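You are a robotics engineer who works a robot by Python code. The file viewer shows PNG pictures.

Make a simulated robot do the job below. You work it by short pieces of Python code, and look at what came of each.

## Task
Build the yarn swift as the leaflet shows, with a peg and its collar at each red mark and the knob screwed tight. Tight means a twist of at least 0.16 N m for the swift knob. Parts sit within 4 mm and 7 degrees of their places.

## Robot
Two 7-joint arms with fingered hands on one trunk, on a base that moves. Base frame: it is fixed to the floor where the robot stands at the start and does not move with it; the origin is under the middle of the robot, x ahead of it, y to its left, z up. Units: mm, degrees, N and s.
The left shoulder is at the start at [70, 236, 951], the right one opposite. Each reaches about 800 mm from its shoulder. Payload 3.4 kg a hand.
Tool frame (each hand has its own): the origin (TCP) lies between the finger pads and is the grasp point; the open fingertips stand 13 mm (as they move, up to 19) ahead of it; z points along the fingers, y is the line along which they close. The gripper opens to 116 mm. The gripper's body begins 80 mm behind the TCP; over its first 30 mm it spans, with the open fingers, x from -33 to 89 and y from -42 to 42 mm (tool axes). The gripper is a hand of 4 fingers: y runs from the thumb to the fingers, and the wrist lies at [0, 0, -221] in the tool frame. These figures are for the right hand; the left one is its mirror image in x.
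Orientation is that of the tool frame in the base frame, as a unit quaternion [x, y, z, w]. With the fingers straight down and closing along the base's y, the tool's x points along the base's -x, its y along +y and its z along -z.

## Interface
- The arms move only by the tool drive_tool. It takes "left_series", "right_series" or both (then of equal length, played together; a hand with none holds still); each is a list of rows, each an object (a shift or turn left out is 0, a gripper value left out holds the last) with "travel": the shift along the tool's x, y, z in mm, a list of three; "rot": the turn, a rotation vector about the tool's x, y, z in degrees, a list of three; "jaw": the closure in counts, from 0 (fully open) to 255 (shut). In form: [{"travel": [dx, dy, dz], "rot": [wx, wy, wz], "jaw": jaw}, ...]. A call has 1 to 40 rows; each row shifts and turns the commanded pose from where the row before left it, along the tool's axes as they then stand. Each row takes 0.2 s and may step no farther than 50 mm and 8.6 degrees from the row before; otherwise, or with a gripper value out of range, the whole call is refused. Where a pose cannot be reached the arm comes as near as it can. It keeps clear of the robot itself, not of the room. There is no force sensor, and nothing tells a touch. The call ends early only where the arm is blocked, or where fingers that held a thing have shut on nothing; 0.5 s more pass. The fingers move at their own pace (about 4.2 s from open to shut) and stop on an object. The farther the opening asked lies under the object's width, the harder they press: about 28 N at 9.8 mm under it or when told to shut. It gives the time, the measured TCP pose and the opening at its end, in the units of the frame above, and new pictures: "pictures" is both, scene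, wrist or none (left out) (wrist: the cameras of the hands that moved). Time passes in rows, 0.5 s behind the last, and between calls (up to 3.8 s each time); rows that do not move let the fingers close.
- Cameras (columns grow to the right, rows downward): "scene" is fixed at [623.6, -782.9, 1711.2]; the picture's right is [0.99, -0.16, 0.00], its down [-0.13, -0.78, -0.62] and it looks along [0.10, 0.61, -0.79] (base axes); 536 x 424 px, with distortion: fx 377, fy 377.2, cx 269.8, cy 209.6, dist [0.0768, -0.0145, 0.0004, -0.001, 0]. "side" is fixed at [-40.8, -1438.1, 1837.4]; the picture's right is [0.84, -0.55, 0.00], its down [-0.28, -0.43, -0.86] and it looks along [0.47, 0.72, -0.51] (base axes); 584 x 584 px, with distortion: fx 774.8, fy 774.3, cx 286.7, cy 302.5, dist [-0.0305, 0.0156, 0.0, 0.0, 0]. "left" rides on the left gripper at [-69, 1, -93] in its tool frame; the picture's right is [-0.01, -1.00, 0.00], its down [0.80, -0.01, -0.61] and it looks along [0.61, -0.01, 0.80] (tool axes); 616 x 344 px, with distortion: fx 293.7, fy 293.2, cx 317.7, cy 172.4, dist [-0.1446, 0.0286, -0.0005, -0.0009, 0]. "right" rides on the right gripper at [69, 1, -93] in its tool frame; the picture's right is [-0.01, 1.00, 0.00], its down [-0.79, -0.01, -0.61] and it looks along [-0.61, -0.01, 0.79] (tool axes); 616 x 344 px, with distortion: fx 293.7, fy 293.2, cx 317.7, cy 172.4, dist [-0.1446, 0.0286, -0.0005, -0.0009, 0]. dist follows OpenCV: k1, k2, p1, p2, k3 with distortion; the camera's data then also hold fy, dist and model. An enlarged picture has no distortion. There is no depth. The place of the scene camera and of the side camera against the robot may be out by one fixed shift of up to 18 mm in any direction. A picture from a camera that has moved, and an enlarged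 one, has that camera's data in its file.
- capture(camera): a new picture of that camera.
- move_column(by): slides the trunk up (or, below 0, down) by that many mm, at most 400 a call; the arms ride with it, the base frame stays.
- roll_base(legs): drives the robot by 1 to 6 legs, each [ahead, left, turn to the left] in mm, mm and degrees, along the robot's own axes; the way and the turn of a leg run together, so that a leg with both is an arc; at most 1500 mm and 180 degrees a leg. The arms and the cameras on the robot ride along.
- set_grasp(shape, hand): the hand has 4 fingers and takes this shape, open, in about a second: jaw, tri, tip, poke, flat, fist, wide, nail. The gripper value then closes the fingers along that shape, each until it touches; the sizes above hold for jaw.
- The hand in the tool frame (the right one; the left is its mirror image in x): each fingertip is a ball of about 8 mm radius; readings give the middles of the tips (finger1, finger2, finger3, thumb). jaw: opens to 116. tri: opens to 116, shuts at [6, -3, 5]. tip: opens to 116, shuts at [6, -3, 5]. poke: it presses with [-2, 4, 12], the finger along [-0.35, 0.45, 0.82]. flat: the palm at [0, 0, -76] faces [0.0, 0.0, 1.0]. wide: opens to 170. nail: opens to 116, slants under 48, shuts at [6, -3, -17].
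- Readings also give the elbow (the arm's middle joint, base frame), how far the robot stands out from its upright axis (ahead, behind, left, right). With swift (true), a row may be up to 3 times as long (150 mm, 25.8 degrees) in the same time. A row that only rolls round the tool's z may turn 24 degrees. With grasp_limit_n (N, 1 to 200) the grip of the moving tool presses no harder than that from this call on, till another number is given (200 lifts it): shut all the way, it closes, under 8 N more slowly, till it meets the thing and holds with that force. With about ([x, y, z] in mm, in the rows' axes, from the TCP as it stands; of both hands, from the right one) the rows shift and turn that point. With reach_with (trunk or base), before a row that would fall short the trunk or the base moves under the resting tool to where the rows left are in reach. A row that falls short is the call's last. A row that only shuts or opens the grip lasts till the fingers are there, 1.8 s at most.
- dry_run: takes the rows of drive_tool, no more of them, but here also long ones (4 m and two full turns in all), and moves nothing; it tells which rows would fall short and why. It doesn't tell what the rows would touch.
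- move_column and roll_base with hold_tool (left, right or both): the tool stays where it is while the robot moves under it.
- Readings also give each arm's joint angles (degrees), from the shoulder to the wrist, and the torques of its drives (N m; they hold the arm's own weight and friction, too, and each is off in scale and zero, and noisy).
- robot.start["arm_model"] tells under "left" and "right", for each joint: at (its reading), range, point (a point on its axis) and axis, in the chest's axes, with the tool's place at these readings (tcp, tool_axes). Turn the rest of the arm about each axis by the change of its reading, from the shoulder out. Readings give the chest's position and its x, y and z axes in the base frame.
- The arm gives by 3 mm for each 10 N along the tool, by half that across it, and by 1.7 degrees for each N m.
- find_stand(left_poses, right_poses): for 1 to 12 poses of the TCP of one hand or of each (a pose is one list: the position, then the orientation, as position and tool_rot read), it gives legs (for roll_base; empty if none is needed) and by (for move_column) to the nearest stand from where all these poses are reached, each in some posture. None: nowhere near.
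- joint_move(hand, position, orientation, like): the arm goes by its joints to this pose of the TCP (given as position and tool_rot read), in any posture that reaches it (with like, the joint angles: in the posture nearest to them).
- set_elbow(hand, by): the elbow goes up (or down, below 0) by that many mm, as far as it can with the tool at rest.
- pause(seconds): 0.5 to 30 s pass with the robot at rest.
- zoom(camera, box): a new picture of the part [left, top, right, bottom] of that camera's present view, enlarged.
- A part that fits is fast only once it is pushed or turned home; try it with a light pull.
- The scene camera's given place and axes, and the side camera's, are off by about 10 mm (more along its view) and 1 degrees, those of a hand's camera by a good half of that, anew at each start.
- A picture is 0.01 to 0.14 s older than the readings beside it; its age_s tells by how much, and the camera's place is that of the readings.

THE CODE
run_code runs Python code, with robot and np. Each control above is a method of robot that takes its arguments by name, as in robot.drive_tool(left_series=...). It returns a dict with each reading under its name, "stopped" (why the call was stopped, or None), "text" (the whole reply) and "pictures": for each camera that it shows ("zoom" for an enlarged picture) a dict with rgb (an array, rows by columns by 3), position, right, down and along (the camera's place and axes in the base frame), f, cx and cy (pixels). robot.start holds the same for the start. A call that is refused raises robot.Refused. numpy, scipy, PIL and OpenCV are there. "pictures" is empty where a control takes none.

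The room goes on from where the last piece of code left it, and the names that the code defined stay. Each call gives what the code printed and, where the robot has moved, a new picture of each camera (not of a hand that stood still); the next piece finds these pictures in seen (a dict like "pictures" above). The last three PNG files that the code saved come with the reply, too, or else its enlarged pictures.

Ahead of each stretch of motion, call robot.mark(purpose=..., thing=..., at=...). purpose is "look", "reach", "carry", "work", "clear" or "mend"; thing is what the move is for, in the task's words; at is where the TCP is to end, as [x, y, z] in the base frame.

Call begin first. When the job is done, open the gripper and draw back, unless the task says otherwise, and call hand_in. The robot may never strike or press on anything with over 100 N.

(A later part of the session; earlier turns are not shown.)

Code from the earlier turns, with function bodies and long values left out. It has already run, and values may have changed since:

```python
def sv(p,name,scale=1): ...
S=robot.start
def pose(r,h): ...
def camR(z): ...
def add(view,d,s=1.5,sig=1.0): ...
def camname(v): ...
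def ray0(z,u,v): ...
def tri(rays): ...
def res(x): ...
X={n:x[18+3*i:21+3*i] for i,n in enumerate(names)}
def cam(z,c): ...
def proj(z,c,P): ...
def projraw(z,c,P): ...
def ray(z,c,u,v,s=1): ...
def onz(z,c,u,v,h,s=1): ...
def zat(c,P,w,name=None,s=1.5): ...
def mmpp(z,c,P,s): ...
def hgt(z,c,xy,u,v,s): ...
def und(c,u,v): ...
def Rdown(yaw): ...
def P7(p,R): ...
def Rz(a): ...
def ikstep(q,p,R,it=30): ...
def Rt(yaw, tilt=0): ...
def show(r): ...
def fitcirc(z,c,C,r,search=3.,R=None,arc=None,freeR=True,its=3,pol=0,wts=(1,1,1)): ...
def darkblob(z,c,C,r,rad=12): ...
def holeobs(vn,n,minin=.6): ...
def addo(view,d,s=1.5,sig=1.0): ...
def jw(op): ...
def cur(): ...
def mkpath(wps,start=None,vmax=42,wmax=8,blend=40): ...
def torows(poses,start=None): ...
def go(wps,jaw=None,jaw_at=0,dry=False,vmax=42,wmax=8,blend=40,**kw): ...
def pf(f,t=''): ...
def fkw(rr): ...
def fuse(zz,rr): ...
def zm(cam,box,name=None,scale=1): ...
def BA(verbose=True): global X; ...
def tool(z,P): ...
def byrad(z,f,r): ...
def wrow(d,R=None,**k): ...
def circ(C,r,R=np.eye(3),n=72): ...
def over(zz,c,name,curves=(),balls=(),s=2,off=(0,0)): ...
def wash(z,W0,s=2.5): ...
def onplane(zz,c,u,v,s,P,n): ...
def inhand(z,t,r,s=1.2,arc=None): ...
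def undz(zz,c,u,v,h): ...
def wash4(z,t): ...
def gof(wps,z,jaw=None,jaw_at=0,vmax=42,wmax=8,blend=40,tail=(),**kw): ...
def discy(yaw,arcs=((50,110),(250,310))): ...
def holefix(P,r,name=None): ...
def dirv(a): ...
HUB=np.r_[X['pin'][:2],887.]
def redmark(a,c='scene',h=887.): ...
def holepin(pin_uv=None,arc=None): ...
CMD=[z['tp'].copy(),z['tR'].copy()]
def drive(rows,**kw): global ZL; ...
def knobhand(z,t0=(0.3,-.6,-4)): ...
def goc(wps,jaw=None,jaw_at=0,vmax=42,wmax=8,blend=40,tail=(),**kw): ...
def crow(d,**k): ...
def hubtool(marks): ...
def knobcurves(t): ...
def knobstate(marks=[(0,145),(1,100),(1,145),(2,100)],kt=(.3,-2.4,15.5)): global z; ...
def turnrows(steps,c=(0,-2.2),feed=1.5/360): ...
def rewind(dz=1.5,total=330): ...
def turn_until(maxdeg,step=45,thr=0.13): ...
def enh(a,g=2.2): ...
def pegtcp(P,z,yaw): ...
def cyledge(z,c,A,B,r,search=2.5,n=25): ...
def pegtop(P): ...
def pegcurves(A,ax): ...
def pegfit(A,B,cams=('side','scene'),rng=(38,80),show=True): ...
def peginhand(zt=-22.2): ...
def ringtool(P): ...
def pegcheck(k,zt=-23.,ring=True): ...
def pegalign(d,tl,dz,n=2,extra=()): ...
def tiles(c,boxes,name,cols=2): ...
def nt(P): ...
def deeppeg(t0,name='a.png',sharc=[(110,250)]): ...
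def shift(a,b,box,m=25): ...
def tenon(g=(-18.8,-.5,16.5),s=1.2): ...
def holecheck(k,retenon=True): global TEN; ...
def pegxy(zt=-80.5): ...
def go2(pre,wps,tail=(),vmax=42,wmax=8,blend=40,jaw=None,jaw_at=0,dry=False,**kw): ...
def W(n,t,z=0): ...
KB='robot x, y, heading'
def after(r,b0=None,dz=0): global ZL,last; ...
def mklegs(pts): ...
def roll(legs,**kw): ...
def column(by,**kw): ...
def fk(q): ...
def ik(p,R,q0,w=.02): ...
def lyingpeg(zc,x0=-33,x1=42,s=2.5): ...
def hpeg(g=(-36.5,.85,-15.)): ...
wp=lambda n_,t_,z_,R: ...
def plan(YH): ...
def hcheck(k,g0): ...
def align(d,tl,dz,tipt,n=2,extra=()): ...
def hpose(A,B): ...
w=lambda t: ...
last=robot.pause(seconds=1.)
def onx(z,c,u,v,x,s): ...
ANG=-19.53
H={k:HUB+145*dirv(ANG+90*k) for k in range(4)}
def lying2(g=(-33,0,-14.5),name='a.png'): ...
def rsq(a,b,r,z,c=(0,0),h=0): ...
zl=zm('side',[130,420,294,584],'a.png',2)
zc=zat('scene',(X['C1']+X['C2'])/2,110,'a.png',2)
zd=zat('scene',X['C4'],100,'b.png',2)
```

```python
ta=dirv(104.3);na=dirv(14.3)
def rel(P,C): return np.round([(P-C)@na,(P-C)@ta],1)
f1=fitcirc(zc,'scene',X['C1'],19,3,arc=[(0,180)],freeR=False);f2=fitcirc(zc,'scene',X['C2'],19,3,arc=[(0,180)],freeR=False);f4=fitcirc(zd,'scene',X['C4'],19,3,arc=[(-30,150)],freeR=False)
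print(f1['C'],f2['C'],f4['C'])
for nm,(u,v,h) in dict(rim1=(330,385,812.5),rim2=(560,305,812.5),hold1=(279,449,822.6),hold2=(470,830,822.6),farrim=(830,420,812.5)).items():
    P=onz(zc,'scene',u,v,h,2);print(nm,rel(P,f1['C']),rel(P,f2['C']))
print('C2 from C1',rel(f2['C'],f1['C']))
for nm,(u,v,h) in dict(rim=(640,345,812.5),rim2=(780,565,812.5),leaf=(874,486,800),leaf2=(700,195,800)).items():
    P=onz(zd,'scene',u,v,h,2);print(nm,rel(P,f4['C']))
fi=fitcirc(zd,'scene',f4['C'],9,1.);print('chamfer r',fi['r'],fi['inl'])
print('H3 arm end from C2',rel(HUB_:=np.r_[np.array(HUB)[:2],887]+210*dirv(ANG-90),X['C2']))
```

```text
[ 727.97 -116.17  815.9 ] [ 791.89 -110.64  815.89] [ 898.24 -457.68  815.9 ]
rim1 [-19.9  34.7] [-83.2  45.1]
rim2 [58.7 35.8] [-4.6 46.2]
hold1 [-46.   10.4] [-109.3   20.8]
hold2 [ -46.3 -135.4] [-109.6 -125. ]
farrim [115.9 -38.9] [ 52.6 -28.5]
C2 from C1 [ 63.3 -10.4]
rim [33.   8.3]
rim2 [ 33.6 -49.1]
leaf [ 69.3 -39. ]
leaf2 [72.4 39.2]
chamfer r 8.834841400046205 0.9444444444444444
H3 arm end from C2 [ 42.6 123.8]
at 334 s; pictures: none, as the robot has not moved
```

```python
import copy
def virt(n_,t_,h,zs,poses,q0):
    global last
    keep=last;last=dict(last);P=W(n_,t_);last['chest position']=[P[0],P[1],zs];last['chest axes']=Rz(h).T.tolist()
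    try:
        q=np.array(q0,float);prev=None
        for nm,p,R in poses:
            if prev is not None:
                for pp,RR in mkpath([(p,R)],start=prev): q,e=ik(pp,RR,q)
            else: q,e=ik(p,R,q)
            pts=fk(q)[2];print('  ',nm,np.round(q),'err %.1f'%e,'elbow',nt(pts[3]),'reach %.0f'%np.linalg.norm(pts[5]-pts[1]));prev=(p,R)
        print('   shoulder',nt(pts[1]))
    finally: last=keep
    return q
b=np.array(last[KB]);p0,R0=CMD
pT=np.r_[b[:2],0]+Rz(b[2])@[420,300,1030];RT=Rt(b[2]+66,0)
wp=[(p0-R0[:,2]*75,R0),(p0-R0[:,2]*110+[0,0,75],Rt(-150,65)),(pT,RT)]
q=np.array(last['left_joint angles'])
for i,(pp,RR) in enumerate(mkpath(wp,start=(p0,R0))):
    q,e=ik(pp,RR,q)
    if i%2==0: print(nt(pp),np.round(q),'%.1f'%e,nt(fk(q)[2][3]))
go2([],wp,dry=True)
qT=q
up=lambda P,z:np.r_[np.array(P)[:2],z]
for zs in (1131,1180):
    print(zs)
    q1=virt(197,80,-52,zs,[('C2',up(X['C2'],818),Rt(14.3)),('up',up(X['C2'],1030),Rt(14.3)),('H1',up(H[1],1040),Rt(-20)),('H1d',up(H[1],905),Rt(-20)),('H1',up(H[1],1010),Rt(-20)),('C1',up(X['C1'],818),Rt(-75.7)),('H2',up(H[2],1040),Rt(-40)),('H2d',up(H[2],905),Rt(-40))],qT)
    q2=virt(250,-240,-52,zs,[('C4',up(X['C4'],818),Rt(14.3)),('up',up(X['C4'],1030),Rt(14.3)),('H0',up(H[0],1040),Rt(-20)),('H0d',up(H[0],905),Rt(-20)),('H0',up(H[0],1010),Rt(-20)),('C3',up(X['C3'],818),Rt(-20)),('H3',up(H[3],1040),Rt(-20)),('H3d',up(H[3],905),Rt(-20))],q1)
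```

```text
[974. 136. 940.] [ -32.   68.   -1.  128. -140.  -13.  -76.] 0.0 [1481.  212. 1028.]
[1035.  140.  953.] [ -66.   62.   32.  135. -161.  -17.  -55.] 0.0 [1525.  259. 1062.]
[1058.  142.  988.] [ -47.   38.   40.  144.  -86.   38. -127.] 17.8 [1510.  335.  977.]
[1068.  135. 1011.] [ -24.   39.   42.  144. -100.   70.  -97.] 36.9 [1458.  283.  937.]
[1070.  131. 1016.] [   4.   33.   29.  144. -116.  102.  -73.] 40.7 [1367.  231.  911.]
[1071.  125. 1020.] [  17.   38.   15.  144. -123.  115.  -49.] 29.9 [1342.  188.  938.]
[1072.  119. 1023.] [  23.   51.    5.  144. -119.  115.  -24.] 9.2 [1365.  156.  986.]
[1073.  112. 1025.] [  36.   60.   -9.  138. -110.  115.   -6.] 0.0 [1370.  132. 1035.]
[1073.  104. 1027.] [ 55.  65. -29. 128. -99. 115.   8.] 0.0 [1364.  118. 1078.]
[1074.   97. 1029.] [ 72.  65. -47. 117. -90. 115.  18.] 0.0 [1354.  110. 1108.]
[1074.   94. 1030.] [ 79.  65. -55. 111. -85. 115.  22.] 0.0 [1349.  109. 1121.]
21 left hand would fall short: row 5, 6, 7, 8, 9, 10, 11, 12, 13, 14, 15, 16, 17, 18, 19, 20 (row 5: joint 4 at its end (1 is at the shoulder); short by 20.0 mm and 8.0 degrees; another posture of the arm reaches the last pose; with reach_with the robot looks for a place from which the rows are in reach)
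left fingertips at the last pose, as now bent (base frame): [[1056.0, 331.0, 1046.0], [1036.0, 363.0, 1047.0], [997.0, 338.0, 1047.0], [1017.0, 306.0, 1046.0]]
1131
   C2 [  68.   45.  -70.   66. -106.   87.   -6.] err 0.0 elbow [ 684.   13. 1061.] reach 516
   up [  90.   43.  -65.   63. -102.  112.   -6.] err 0.0 elbow [ 684.   -6. 1143.] reach 522
   H1 [  91.   87.  -57.   46. -116.  114. -105.] err 0.0 elbow [ 701.  203. 1148.] reach 553
   H1d [ 77.  96. -81.  55. -87.  88. -99.] err 0.0 elbow [ 688.  237. 1136.] reach 538
   H1 [  87.   91.  -63.   50. -106.  108. -102.] err 0.0 elbow [ 696.  219. 1143.] reach 547
   C1 [ 75.  50. -84.  82. -99.  83. -81.] err 0.0 elbow [ 694.   27. 1082.] reach 473
   H2 [ 89. 120. -65. 114. -79. 112. -81.] err 0.0 elbow [ 618.  329. 1145.] reach 362
   H2d [ 86. 125. -89. 120. -89.  87. -83.] err 0.0 elbow [ 600.  343. 1140.] reach 338
   shoulder [ 440.  120. 1131.]
   C4 [ 80.  37. -90.  57. -93.  81.  -4.] err 0.0 elbow [ 720. -350. 1091.] reach 535
   up [101.  35. -86.  54. -89. 104.  -5.] err 0.0 elbow [ 715. -356. 1178.] reach 540
   H0 [  94.   95.  -52.   39. -126.  115. -122.] err 0.0 elbow [ 740.  -81. 1148.] reach 563
   H0d [  97.  106.  -94.   50.  -94.   91. -114.] err 0.0 elbow [ 718.  -42. 1123.] reach 548
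   H0 [  96.  100.  -65.   44. -114.  110. -119.] err 0.0 elbow [ 731.  -64. 1141.] reach 557
   C3 [  87.   49. -103.  106.  -96.   76.   -0.] err 0.0 elbow [ 748. -302. 1116.] reach 396
   H3 [ 94. 138. -67. 113. -82. 115. -82.] err 0.0 elbow [ 597.   54. 1130.] reach 367
   H3d [ 98. 145. -92. 119. -95.  95. -84.] err 0.0 elbow [ 568.   62. 1100.] reach 343
   shoulder [ 493. -200. 1131.]
1180
   C2 [  64.   43.  -71.   61. -107.   81.   -7.] err 0.0 elbow [ 675.    7. 1093.] reach 527
   up [  84.   45.  -66.   67. -102.  107.   -5.] err 0.0 elbow [ 689.    4. 1170.] reach 513
   H1 [  78.   93.  -61.   52. -101.  104. -101.] err 0.0 elbow [ 693.  226. 1192.] reach 544
   H1d [  67.   95.  -83.   54.  -79.   79. -100.] err 0.0 elbow [ 691.  231. 1181.] reach 541
   H1 [ 75.  95. -66.  54. -94.  98. -99.] err 0.0 elbow [ 690.  234. 1191.] reach 540
   C1 [  68.   47.  -83.   78. -103.   78.  -83.] err 0.0 elbow [ 687.   23. 1107.] reach 485
   H2 [ 80. 125. -69. 118. -79.  98. -83.] err 0.0 elbow [ 601.  340. 1214.] reach 348
   H2d [ 76. 124. -92. 119. -90.  74. -83.] err 0.0 elbow [ 608.  335. 1209.] reach 342
   shoulder [ 440.  120. 1180.]
   C4 [ 76.  34. -92.  51. -93.  75.  -6.] err 0.0 elbow [ 709. -359. 1120.] reach 545
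   up [ 96.  38. -87.  58. -89.  98.  -3.] err 0.0 elbow [ 723. -348. 1207.] reach 532
   H0 [  96.  102.  -72.   46. -108.  106. -117.] err 0.0 elbow [ 727.  -56. 1186.] reach 554
   H0d [  99.  105. -107.   48.  -87.   83. -115.] err 0.0 elbow [ 720.  -46. 1164.] reach 550
   H0 [  97.  104.  -80.   48. -102.  101. -115.] err 0.0 elbow [ 722.  -48. 1180.] reach 550
   C3 [  85.   46. -109.  102.  -99.   69.   -0.] err 0.0 elbow [ 742. -312. 1152.] reach 410
   H3 [ 98. 141. -76. 117. -87. 109. -83.] err 0.0 elbow [ 585.   58. 1159.] reach 353
   H3d [ 101.  146. -102.  118. -101.   90.  -85.] err 0.0 elbow [ 566.   61. 1133.] reach 347
   shoulder [ 493. -200. 1180.]
at 334 s; pictures: scene, side
```

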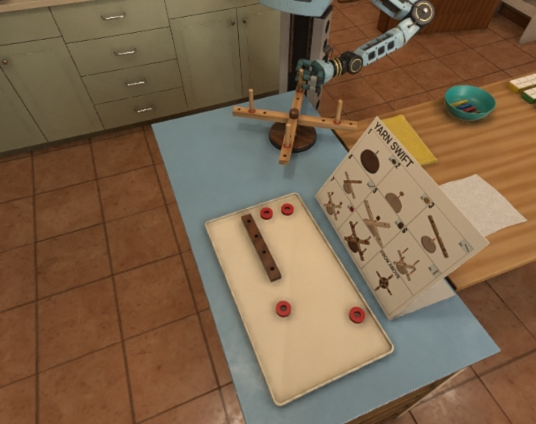

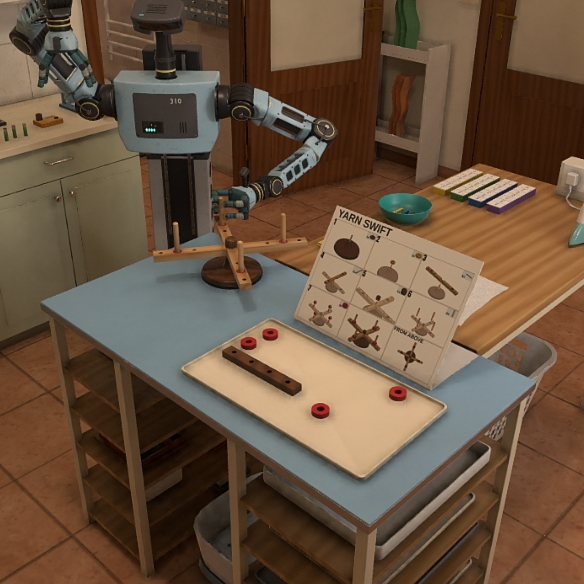

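```python
def backpath(dz):
    b=np.array(last[KB]);p0,R0=CMD
    pT=np.r_[b[:2],0]+Rz(b[2])@[440,320,1000+dz];RT=Rt(b[2]+66,0)
    return [(p0-R0[:,2]*40+[0,0,15],R0),(W(1040,85,985+dz),Rt(-135,55)),(pT,RT)]
wp=backpath(0)
q=np.array(last['left_joint angles'])
for i,(pp,RR) in enumerate(mkpath(wp,start=tuple(CMD))):
    q,e=ik(pp,RR,q)
    print(nt(pp),np.round(q),'%.1f'%e,nt(fk(q)[2][3]))
go2([],wp,dry=True)
```

```text
[973. 136. 945.] [ -32.   68.   -0.  128. -140.  -13.  -76.] 0.0 [1481.  211. 1028.]
[997. 133. 955.] [ -49.   70.   16.  131. -143.  -16.  -71.] 0.0 [1498.  220. 1052.]
[1007.  126.  961.] [ -57.   67.   27.  136. -142.   -6.  -68.] 0.0 [1510.  235. 1056.]
[1013.  120.  965.] [ -58.   63.   33.  141. -141.    7.  -67.] 0.0 [1516.  247. 1053.]
[1020.  111.  970.] [ -57.   63.   38.  144. -139.   18.  -64.] 2.2 [1516.  248. 1052.]
[1027.  103.  975.] [ -55.   65.   42.  144. -131.   28.  -64.] 10.7 [1512.  237. 1056.]
[1033.   95.  980.] [ -48.   68.   43.  144. -127.   41.  -61.] 15.5 [1501.  221. 1058.]
[1039.   89.  983.] [ -41.   73.   41.  144. -125.   54.  -53.] 15.8 [1487.  199. 1069.]
[1042.   86.  985.] [ -34.   77.   37.  144. -125.   62.  -42.] 13.1 [1476.  183. 1082.]
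[1045.   83.  987.] [ -30.   82.   35.  144. -123.   67.  -32.] 7.9 [1466.  170. 1101.]
[1048.   81.  988.] [ -29.   87.   35.  144. -121.   71.  -23.] 0.7 [1459.  162. 1120.]
[1051.   79.  990.] [ -28.   93.   36.  141. -115.   72.  -15.] 0.0 [1448.  154. 1145.]
[1054.   77.  991.] [ -29.   98.   37.  138. -108.   74.  -10.] 0.0 [1437.  149. 1168.]
[1057.   75.  993.] [ -29.  102.   39.  134. -102.   75.   -5.] 0.0 [1426.  146. 1186.]
[1060.   73.  994.] [-30. 106.  40. 130. -96.  77.  -1.] 0.0 [1415.  143. 1201.]
[1062.   72.  995.] [-31. 109.  41. 126. -90.  78.   2.] 0.0 [1405.  142. 1212.]
[1065.   70.  996.] [-32. 112.  42. 122. -84.  80.   4.] 0.0 [1395.  140. 1221.]
[1068.   69.  998.] [-34. 114.  42. 117. -78.  82.   7.] 0.0 [1386.  139. 1227.]
[1071.   67.  999.] [-35. 116.  43. 112. -73.  84.   9.] 0.0 [1378.  137. 1231.]
[1072.   66. 1000.] [-36. 118.  43. 109. -70.  85.  10.] 0.0 [1372.  136. 1234.]
[1073.   65. 1000.] [-37. 118.  43. 108. -68.  86.  11.] 0.0 [1370.  135. 1234.]
21 left hand would fall short: row 5, 6, 7, 8, 9, 10, 11, 12, 13, 14, 15, 16, 17, 18 (row 5: joint 4 at its end (1 is at the shoulder); short by 5.0 mm and 3.0 degrees; another posture of the arm reaches the last pose; with reach_with the robot looks for a place from which the rows are in reach)
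left fingertips at the last pose, as now bent (base frame): [[1062.0, 303.0, 1016.0], [1041.0, 335.0, 1017.0], [1002.0, 310.0, 1017.0], [1023.0, 278.0, 1016.0]]
at 334 s; pictures: scene, side
```

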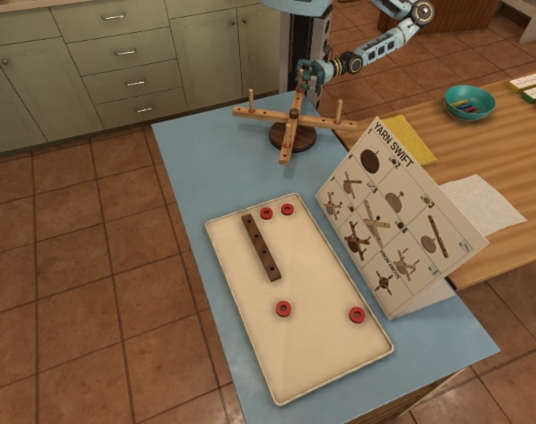

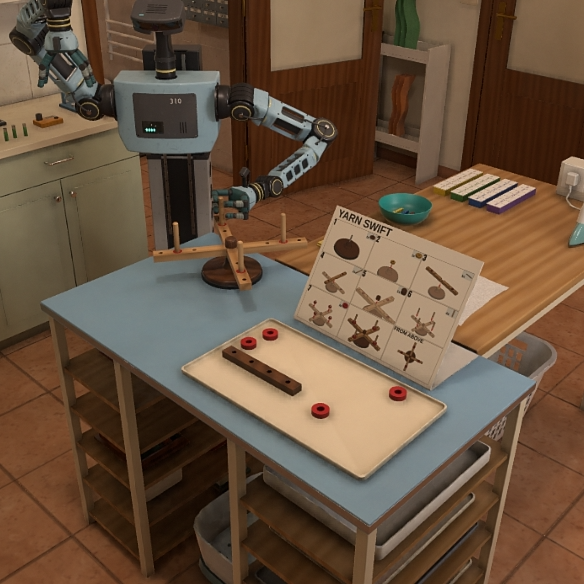

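```python
b=np.array(last[KB]);p0,R0=CMD
pT=np.r_[b[:2],0]+Rz(b[2])@[470,330,1000];RT=Rt(b[2]+66,0)
qT,e=ik(pT,RT,np.array([80,55,-60,90,-95,108,10.]));print(qT,e)
qa,e=ik(p0+[0,0,45]-R0[:,2]*10,R0,np.array(last['left_joint angles']));print(qa,e)
poses=[]
for s in np.linspace(0,1,21):
    p,R,pts=fk(qa+(qT-qa)*s);poses.append((p,R))
    if round(s*20)%2==0: print(nt(p),np.round(R[:,2],2),nt(pts[3]))
go2([],poses[::2],dry=True,blend=15)
```

```text
[ 78.5   62.2  -59.68  99.2  -92.29 110.75  11.04] 0.0023983980711920214
[ -36.31   69.57   10.44  133.17 -138.14   -7.58  -72.5 ] 0.009902300874923907
[971. 136. 985.] [-0.96 -0.29 -0.  ] [1486.  209. 1041.]
[960. 101. 963.] [-0.92 -0.36 -0.14] [1472.  200. 1030.]
[953.  75. 942.] [-0.87 -0.4  -0.29] [1457.  189. 1023.]
[949.  57. 926.] [-0.81 -0.4  -0.43] [1440.  177. 1019.]
[949.  45. 914.] [-0.74 -0.38 -0.56] [1422.  164. 1020.]
[953.  38. 908.] [-0.65 -0.33 -0.68] [1404.  151. 1025.]
[963.  36. 910.] [-0.55 -0.26 -0.79] [1387.  138. 1035.]
[978.  35. 919.] [-0.43 -0.19 -0.88] [1370.  127. 1050.]
[999.  35. 937.] [-0.3  -0.12 -0.95] [1356.  118. 1068.]
[1026.   36.  964.] [-0.15 -0.06 -0.99] [1344.  110. 1090.]
[1058.   37. 1000.] [ 0.  0. -1.] [1336.  106. 1115.]
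20 every row is in reach
left fingertips at the last pose, as now bent (base frame): [[1053.0, 272.0, 1016.0], [1033.0, 304.0, 1017.0], [994.0, 280.0, 1017.0], [1014.0, 248.0, 1016.0]]
at 334 s; pictures: scene, side
```

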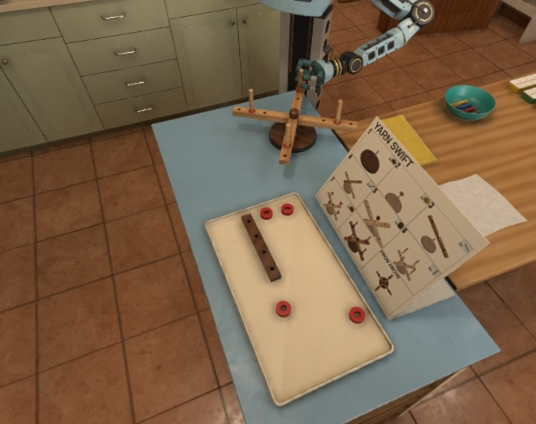

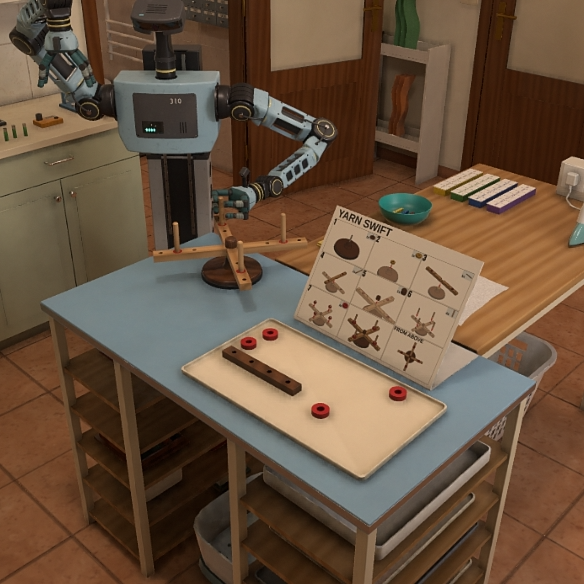

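```python
wp=[(np.r_[p[:2],max(p[2],975)],R) for p,R in poses[::2]]
q=np.array(last['left_joint angles'])
for i,(pp,RR) in enumerate(mkpath(wp,start=tuple(CMD),blend=15)):
    q,e=ik(pp,RR,q)
    print(nt(pp),np.round(q),'%.1f'%e,nt(fk(q)[2][3]))
go2([],wp,dry=True,blend=15)
r=robot.dry_run(left_series=[dict(travel=[0,0,-5])]);print({k:v for k,v in r.items() if k not in('pictures','text')})
```

```text
[964. 135. 954.] [ -27.   68.   -2.  129. -139.  -10.  -76.] 0.0 [1476.  208. 1024.]
[969. 133. 980.] [ -34.   70.    8.  132. -138.   -8.  -73.] 0.0 [1483.  207. 1039.]
[965. 117. 980.] [ -31.   69.    9.  132. -134.   -0.  -69.] 0.0 [1480.  205. 1037.]
[960. 100. 976.] [ -25.   69.    7.  131. -130.    7.  -64.] 0.0 [1473.  199. 1033.]
[956.  85. 975.] [ -19.   69.    4.  130. -127.   15.  -59.] 0.0 [1465.  192. 1032.]
[953.  72. 975.] [ -12.   70.    1.  129. -124.   23.  -54.] 0.0 [1456.  183. 1032.]
[951.  62. 975.] [  -4.   69.   -3.  127. -121.   31.  -49.] 0.0 [1445.  175. 1031.]
[949.  53. 975.] [   4.   68.   -6.  125. -118.   39.  -45.] 0.0 [1433.  167. 1028.]
[950.  47. 975.] [  12.   66.  -10.  123. -115.   48.  -40.] 0.0 [1419.  160. 1024.]
[951.  42. 975.] [  19.   64.  -13.  121. -113.   57.  -36.] 0.0 [1404.  153. 1021.]
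[954.  39. 975.] [  26.   62.  -16.  118. -112.   66.  -31.] 0.0 [1388.  146. 1020.]
[959.  37. 975.] [  32.   60.  -19.  115. -111.   74.  -26.] 0.0 [1373.  139. 1021.]
[967.  36. 975.] [  37.   58.  -21.  113. -110.   82.  -21.] 0.0 [1358.  133. 1024.]
[976.  35. 975.] [  42.   56.  -23.  110. -109.   89.  -16.] 0.0 [1345.  128. 1028.]
[988.  35. 975.] [  46.   55.  -26.  107. -108.   97.  -11.] 0.0 [1334.  124. 1032.]
[1003.   35.  975.] [  49.   54.  -27.  105. -108.  103.   -6.] 0.0 [1325.  120. 1037.]
[1019.   36.  976.] [  52.   53.  -29.  103. -108.  110.   -2.] 0.0 [1319.  118. 1042.]
[1038.   37.  984.] [  57.   54.  -33.  101. -105.  115.    4.] 0.0 [1316.  113. 1055.]
[1052.   37.  995.] [ 66.  58. -43. 100. -99. 115.   9.] 0.0 [1324.  108. 1083.]
[1058.   37. 1000.] [ 71.  59. -49.  99. -96. 115.  11.] 0.0 [1327.  106. 1096.]
20 every row is in reach
left fingertips at the last pose, as now bent (base frame): [[1053.0, 272.0, 1016.0], [1033.0, 304.0, 1017.0], [994.0, 280.0, 1017.0], [1014.0, 248.0, 1016.0]]
{'stopped': None, 'every row is in reach': '', 'left fingertips at the last pose, as now bent (base frame)': [[934.0, 333.0, 958.0], [935.0, 334.0, 920.0], [921.0, 378.0, 921.0], [920.0, 377.0, 959.0]]}
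at 334 s; pictures: scene, side
```

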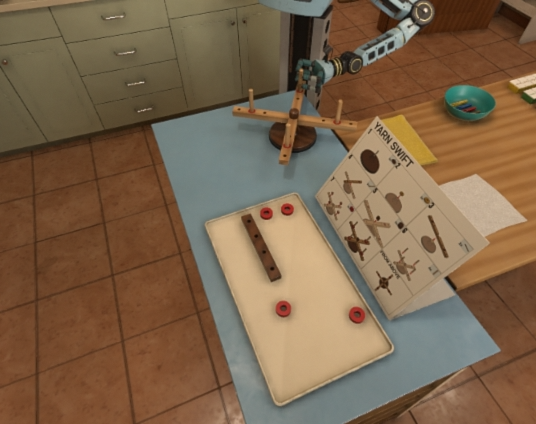

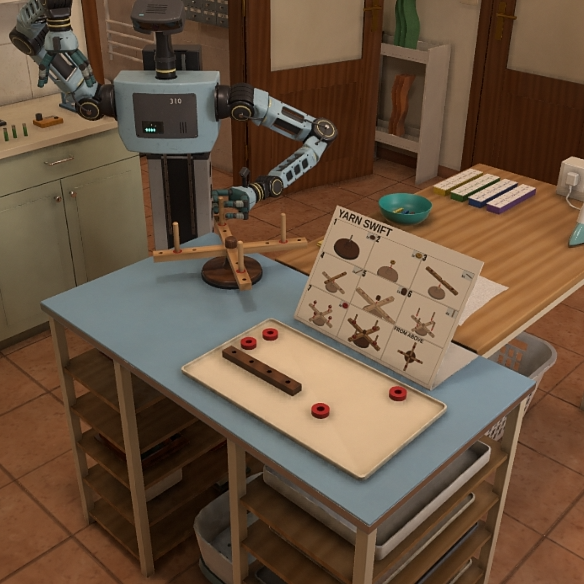

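```python
robot.mark(purpose='clear',thing='peg',at=[float(a) for a in wp[-1][0]+[0,0,55]])
z0=CMD[0][2];column(55);dz=CMD[0][2]-z0;print(dz)
go2([],[(p+[0,0,dz],R) for p,R in wp],blend=15)
print(last['text'])
```

```text
stop None t 335.1 base [1012.9, 845.7, -124.0] [1175.  600.    0.] tcp [905.76 347.68 993.86] minus cmd [-1.    2.86 -1.37] q [-25.9, 65.5, -5.8, 127.4, -141.0, -10.7, -77.2]
55.0
stop None t 340.0 p [1024.7  277.4 1053.9] yaw -57.90 z [-0.0054, -0.0016, -1.0] open 29.5 
  q [69.0, 60.6, -47.4, 101.7, -95.9, 115.0, 11.8] tau [13.11, 1.75, 5.0, -0.15, -0.25, 0.2, 0.0]
   ["left joints allow a turn about the tool's z of: [180.0, -160.0]"]
  fused [1024.19  276.7  1054.05] minus cmd [ 0.53  5.18 -0.95] [-0.09  0.31  0.08]
20 [[-18.6, 22.5, -16.9], [18.6, 23.8, -18.0], [18.8, -23.1, -16.8], [-19.0, -22.6, -16.7]]
time_s: 340.0
left_position: [1024.7, 277.4, 1053.9]
left_tool_rot: [0.484, 0.875, -0.002, -0.002]
left_opening: 29.5
left_shape: nail
left_fingertips: [[-18.6, 22.5, -16.9], [18.6, 23.8, -18.0], [18.8, -23.1, -16.8], [-19.0, -22.6, -16.7]]
left_joint angles: [69.0, 60.6, -47.4, 101.7, -95.9, 115.0, 11.8]
left_joint torques: [13.11, 1.75, 5.0, -0.15, -0.25, 0.2, 0.0]
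left_elbow: [1276.8, 401.4, 1154.4]
right_position: [617.7, 640.9, 1332.8]
right_tool_rot: [0.883, 0.47, 0.0, 0.004]
right_opening: 115.6
right_shape: jaw
right_fingertips: [[19.2, 66.2, 4.5], [-18.4, 65.2, 5.0], [-18.8, -66.0, 5.2], [18.7, -65.3, 5.5]]
right_joint angles: [-18.7, 145.9, 56.4, 78.6, -38.0, 114.0, 128.6]
right_joint torques: [8.38, 2.43, 3.13, -3.51, 0.07, -0.06, 0.0]
right_elbow: [616.4, 916.3, 1407.2]
left joints allow a turn about the tool's z of: [180.0, -160.0]
trunk travel left (down, up): [-693.0, 247.0]
robot x, y, heading: [1012.9, 845.7, -124.0]
stands out: [542.0, 263.0, 539.0, 446.0]
chest position: [1012.0, 839.6, 1186.3]
chest axes: [[-0.5576, -0.8301, -0.0023], [0.8301, -0.5576, -0.0005], [-0.0009, -0.0022, 1.0]]
at 340 s; pictures: scene, right, left, side
```

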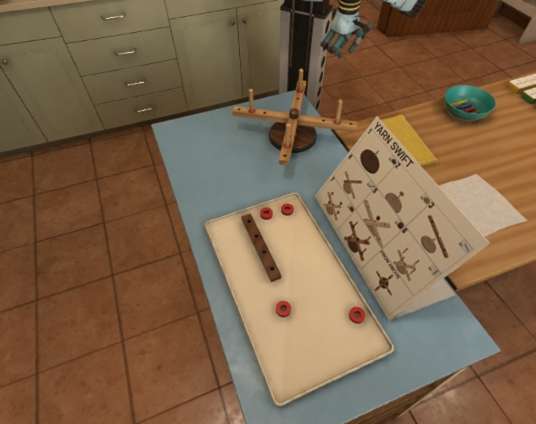

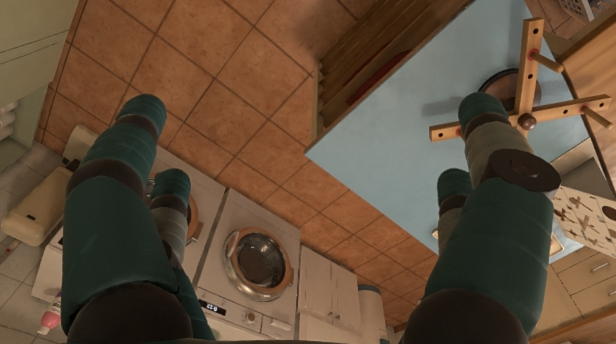

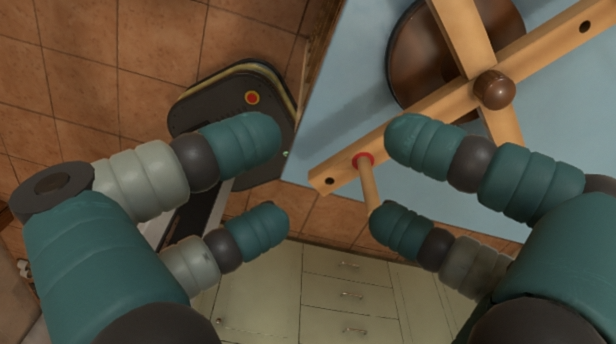

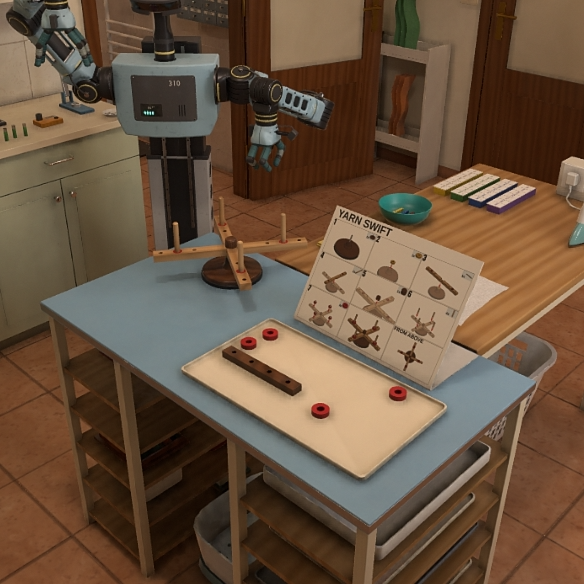

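```python
robot.mark(purpose='reach',thing='collar',at=[792.,-111.,818.])
legs=mklegs([(550,665,None),(100,300,-52)]);print(legs)
roll(legs)
print(last['text'][:200])
```

```text
[[411.5, -475.5, 0.0], [473.6, -399.2, 72.0]]
stop None t 347.1 base [31.7, 317.0, -51.7] [101. 302.   0.] tcp [ 571.98  157.13 1053.19] minus cmd [-10.     4.45  -1.81] q [68.9, 60.5, -47.5, 101.7, -95.9, 115.0, 11.9]
time_s: 347.1
left_position: [572.4, 157.9, 1053.3]
left_tool_rot: [-0.124, 0.992, -0.002, -0.001]
left_opening: 29.5
left_shape: nail
left_fingertips: [[-18.6, 22.5, -16.9], [18.6, 23.8, -18.0], [18.
at 347 s; pictures: scene, right, left, side
```

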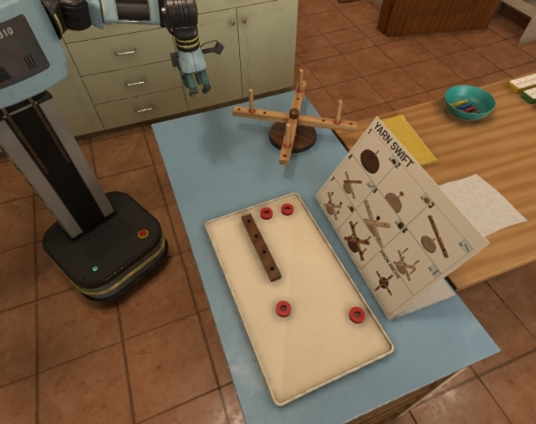

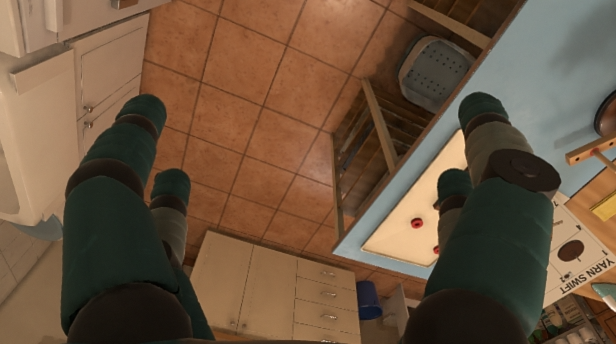

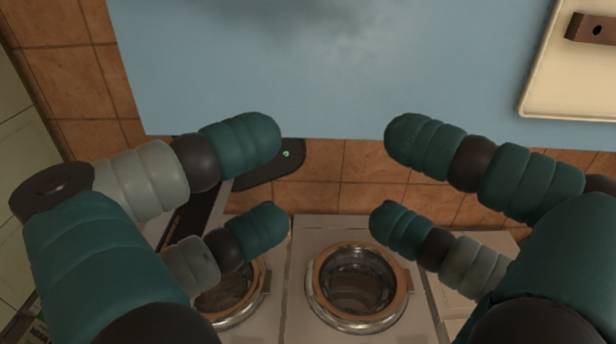

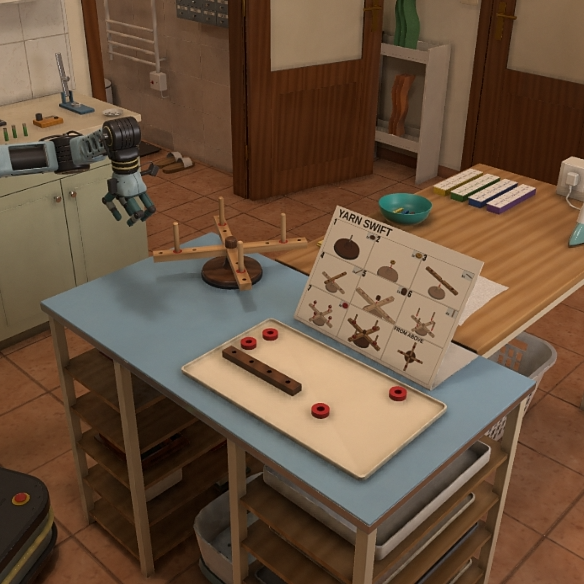

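```python
print(last[KB],last['chest position'],last['chest axes'],nt(np.array(last['chest position'])),last['stands out'])
S=robot.start if 'S' not in globals() else S
PT={}
for k in range(4):
    A,ax,zs=pegfit(np.r_[H[k][:2],970],np.r_[H[k][:2],887],rng=(8,70))
    PT[k]=(A,A+ax*83);print(k,'top',A,'foot',A+ax*83,'H',H[k])
z=zat('side',np.r_[np.array(HUB)[:2],910],190,'a.png',2)
```

```text
[31.7, 317.0, -51.7] [32.4, 314.8, 1184.9] [[0.6213, -0.7836, -0.0027], [0.7836, 0.6213, -0.0003], [0.0019, -0.002, 1.0]] [ 101.  300. 1185.] [543.0, 263.0, 539.0, 446.0]
  side u [-0.84  0.55  0.  ] a 0.14 b 0.06 r 7.10 inl 0.76
  scene u [-0.93  0.37  0.  ] a 0.70 b 0.74 r 7.18 inl 0.70
0 top [1008.27  167.08  970.  ] foot [1007.88  166.27  887.  ] H [1009.87  169.26  887.  ]
  side u [-0.88  0.47  0.  ] a 0.12 b 0.29 r 6.93 inl 0.84
  scene u [-0.97  0.25  0.  ] a 0.50 b 0.47 r 7.04 inl 0.70
1 top [920.79 352.92 970.  ] foot [921.12 354.02 887.01] H [921.69 354.39 887.  ]
  side u [-0.91  0.41  0.  ] a 0.77 b 0.81 r 6.91 inl 1.00
  scene u [-1.   0.1  0. ] a -0.25 b -0.15 r 6.97 inl 0.98
2 top [737.14 269.35 970.  ] foot [736.98 269.14 887.  ] H [736.56 266.21 887.  ]
  side u [-0.87  0.49  0.  ] a 0.26 b 0.25 r 7.01 inl 0.82
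  scene u [-0.98  0.22  0.  ] a 0.27 b 0.24 r 7.09 inl 0.86
3 top [824.48  81.14 970.  ] foot [824.54  81.23 887.  ] H [824.74  81.08 887.  ]
at 347 s; pictures: a.png
```

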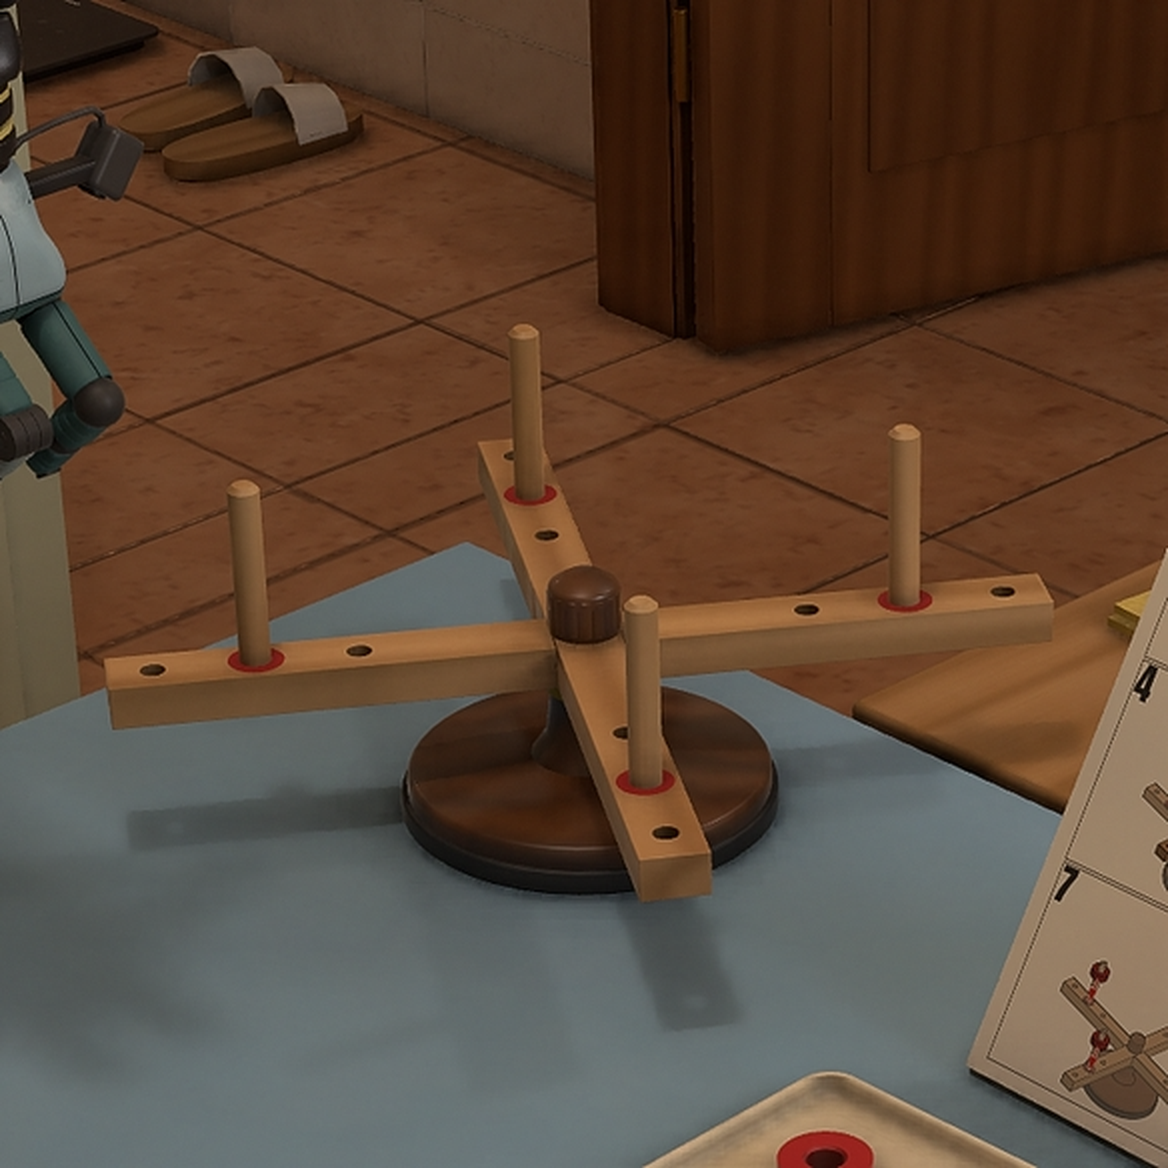

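```python
roll(mklegs([(195,75,None)]))
last=robot.set_grasp(shape='jaw',hand='left')
CMD[0]=ZL['tp'].copy()
print(nt(np.array(last['chest position'])))
go2([],[(up(X['C2'],900),Rt(14.3)),(up(X['C2'],845),Rt(14.3))],jaw=jw(40),vmax=26)
```

```text
stop None t 349.9 base [170.7, 115.9, -51.4] [192.  75.   0.] tcp [ 714.17  -40.2  1054.31] minus cmd [-7.65  5.34 -0.69] q [68.9, 60.6, -47.4, 101.8, -95.9, 114.9, 11.9]
[ 196.   73. 1187.]
stop None t 353.8 p [ 793.7 -114.2  845.9] yaw 14.59 z [-0.0015, -0.0042, -1.0] open 40.0 
  q [63.5, 43.6, -66.5, 64.3, -108.9, 85.5, -6.6] tau [17.14, 1.85, 4.14, 0.65, -0.23, 0.1, 0.06]
   ["left joints allow a turn about the tool's z of: [160.0, -180.0]"]
  fused [ 793.27 -113.43  845.43] minus cmd [ 0.94 -2.78  0.43] [-0.3   0.07  0.33]
12 [[-19.3, 28.0, 4.9], [18.4, 28.2, 4.7], [18.4, -27.3, 4.2], [-19.0, -28.0, 3.4]]
at 354 s; pictures: scene, right, left, side
```

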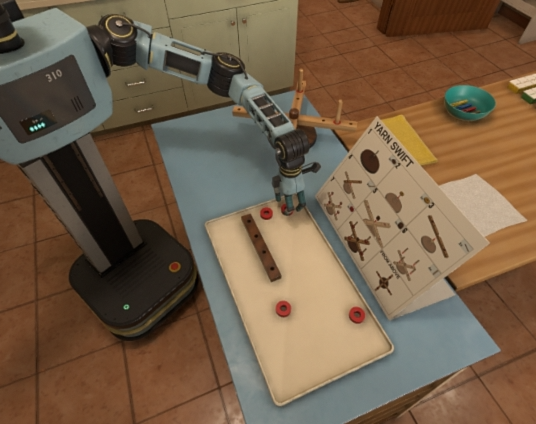

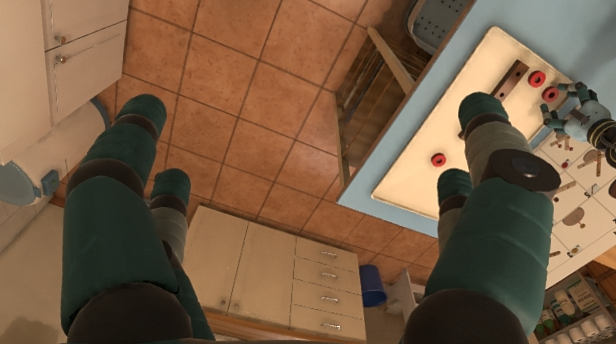

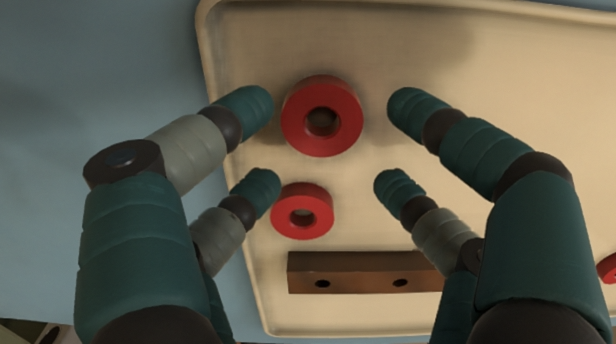

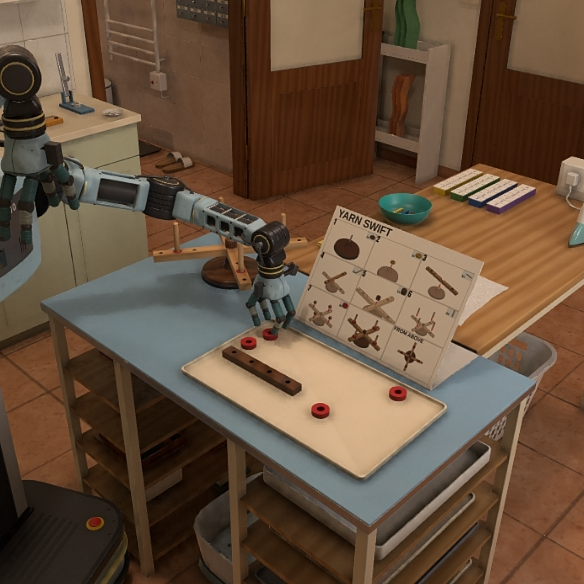

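```python
def collar(P,w=260,name='a.png',arc=None):
    z=zat('left',P,w);t=tool(z,P)
    f=fitcirc(z,'left',P,19,4,R=z['tR'],arc=arc or [(-95,95)],freeR=False)
    g=fitcirc(z,'left',f['C'],8.9,.9,R=z['tR'])
    f2=fitcirc(z,'left',f['C'],19,.8,R=z['tR'])
    print('exp',t,'| outer',tool(z,f['C']),'inl %.2f'%f['inl'],'| full',tool(z,f2['C']),'r %.2f inl %.2f'%(f2['r'],f2['inl']),'byrad',tool(z,byrad(z,f2,19)),'| hole',tool(z,g['C']),'r %.2f inl %.2f'%(g['r'],g['inl']))
    over(z,'left',name,[circ(f2['C'],f2['r']),circ(g['C'],g['r'])],balls=[(z['tp']+z['tR']@np.array(b),8) for b in last['left_fingertips']],s=2)
    return z,f2
z,f=collar(X['C2'])
zat('side',up(X['C2'],835),80,'b.png',1.6);
zat('right',up(X['C2'],835),100,'c.png',1.8);
```

```text
exp [ 0.14  3.07 29.53] | outer [ 0.76  2.62 29.53] inl 1.00 | full [ 0.69  2.6  29.53] r 19.06 inl 1.00 byrad [ 0.49  2.61 29.14] | hole [ 0.72  2.6  29.53] r 8.91 inl 1.00
at 354 s; pictures: a.png, b.png, c.png
```

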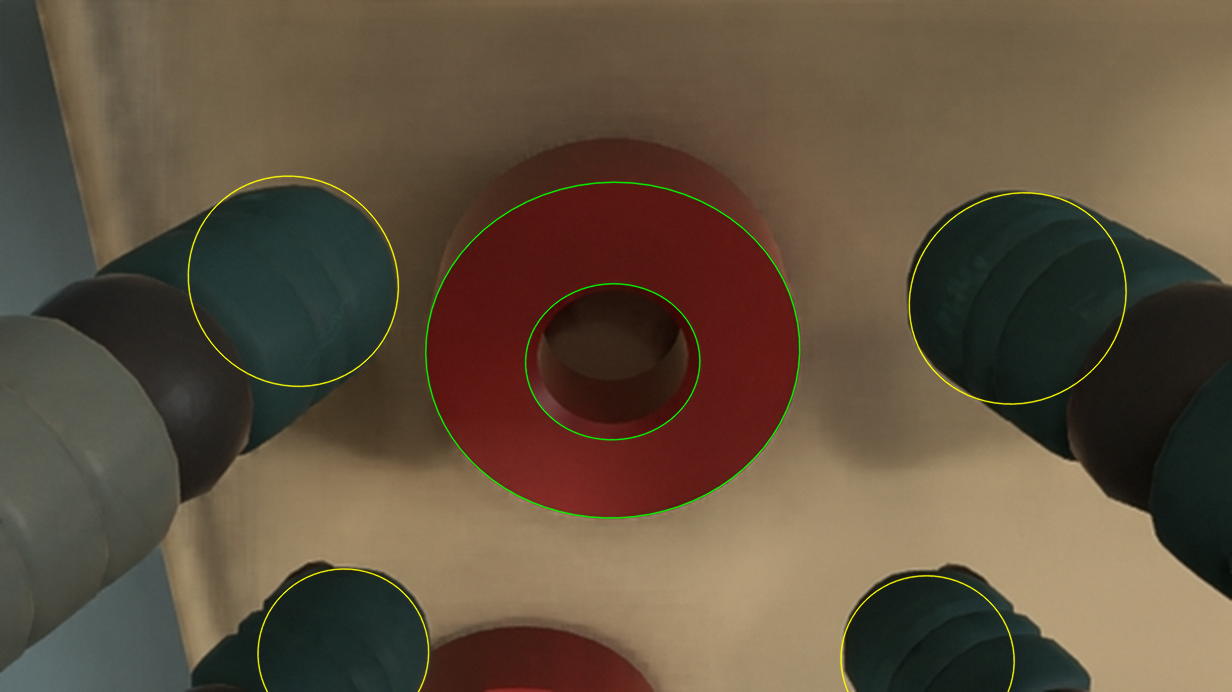

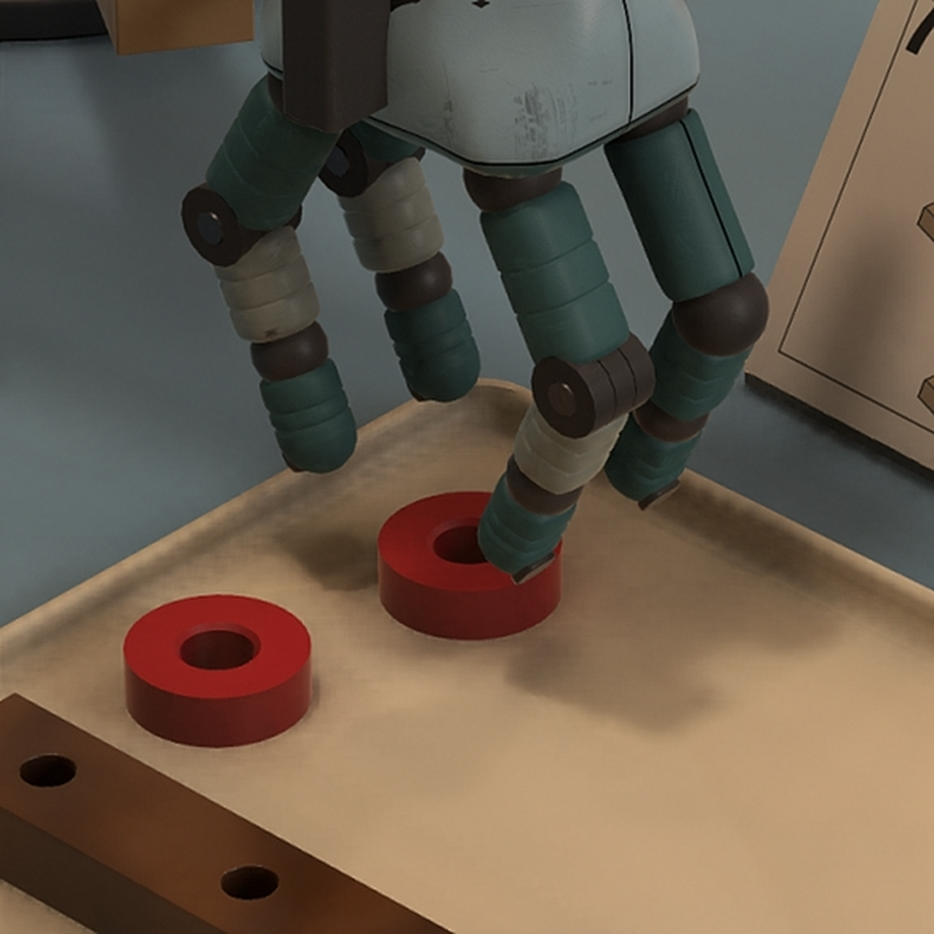

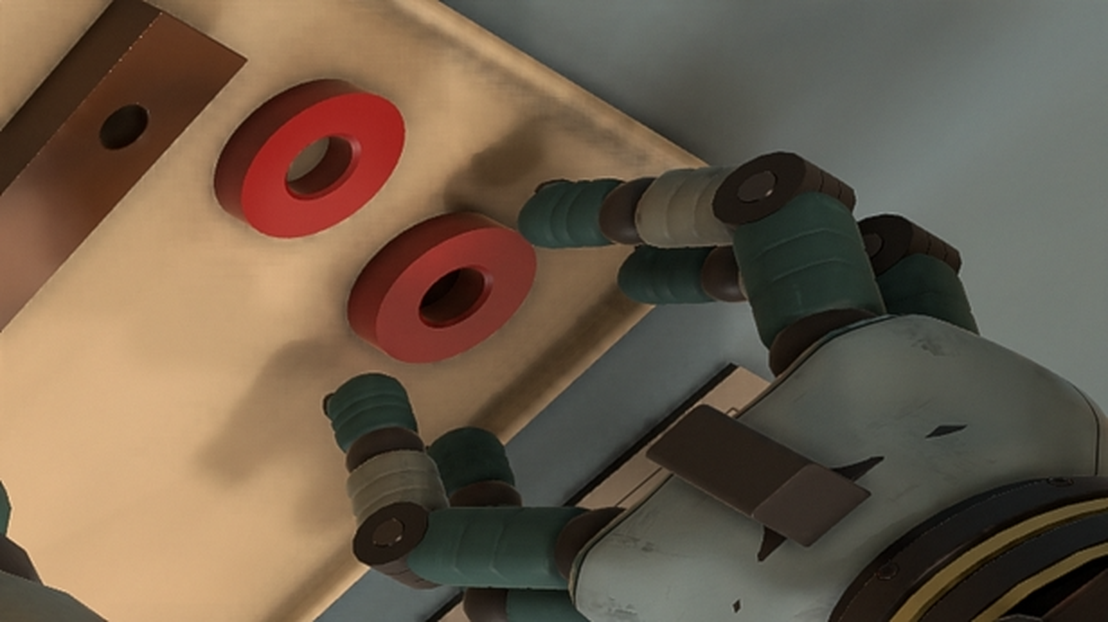

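```python
drive([dict(travel=[.5,1.5,9]),dict(travel=[.4,.9,10]),dict(travel=[0,0,5.5]),dict(travel=[0,0,2.8])])
z,f=collar(f['C'])
print(last['left_fingertips'])
zat('side',up(X['C2'],825),60,'b.png',1.6);
```

```text
stop None t 354.9 p [ 793.3 -111.   818.5] yaw 14.59 z [-0.0015, -0.0042, -1.0] open 40.0 
  q [61.3, 42.6, -67.2, 62.1, -109.5, 82.2, -7.5] tau [15.46, 1.22, 3.67, 0.22, -0.17, 0.11, 0.03]
   ["left joints allow a turn about the tool's z of: [160.0, -180.0]"]
  fused [ 792.81 -111.07  818.89] minus cmd [ 1.95 -2.52  1.19] [-0.24  0.01  0.29]
exp [0.92 0.07 2.99] | outer [ 1.01 -0.29  2.99] inl 1.00 | full [ 0.9  -0.31  2.99] r 19.09 inl 1.00 byrad [ 0.6  -0.29  2.55] | hole [ 0.97 -0.32  2.99] r 8.91 inl 0.96
[[-19.3, 28.0, 4.9], [18.4, 28.2, 4.7], [18.4, -27.3, 4.2], [-19.0, -28.0, 3.4]]
at 355 s; pictures: scene, left, side, a.png, b.png
```

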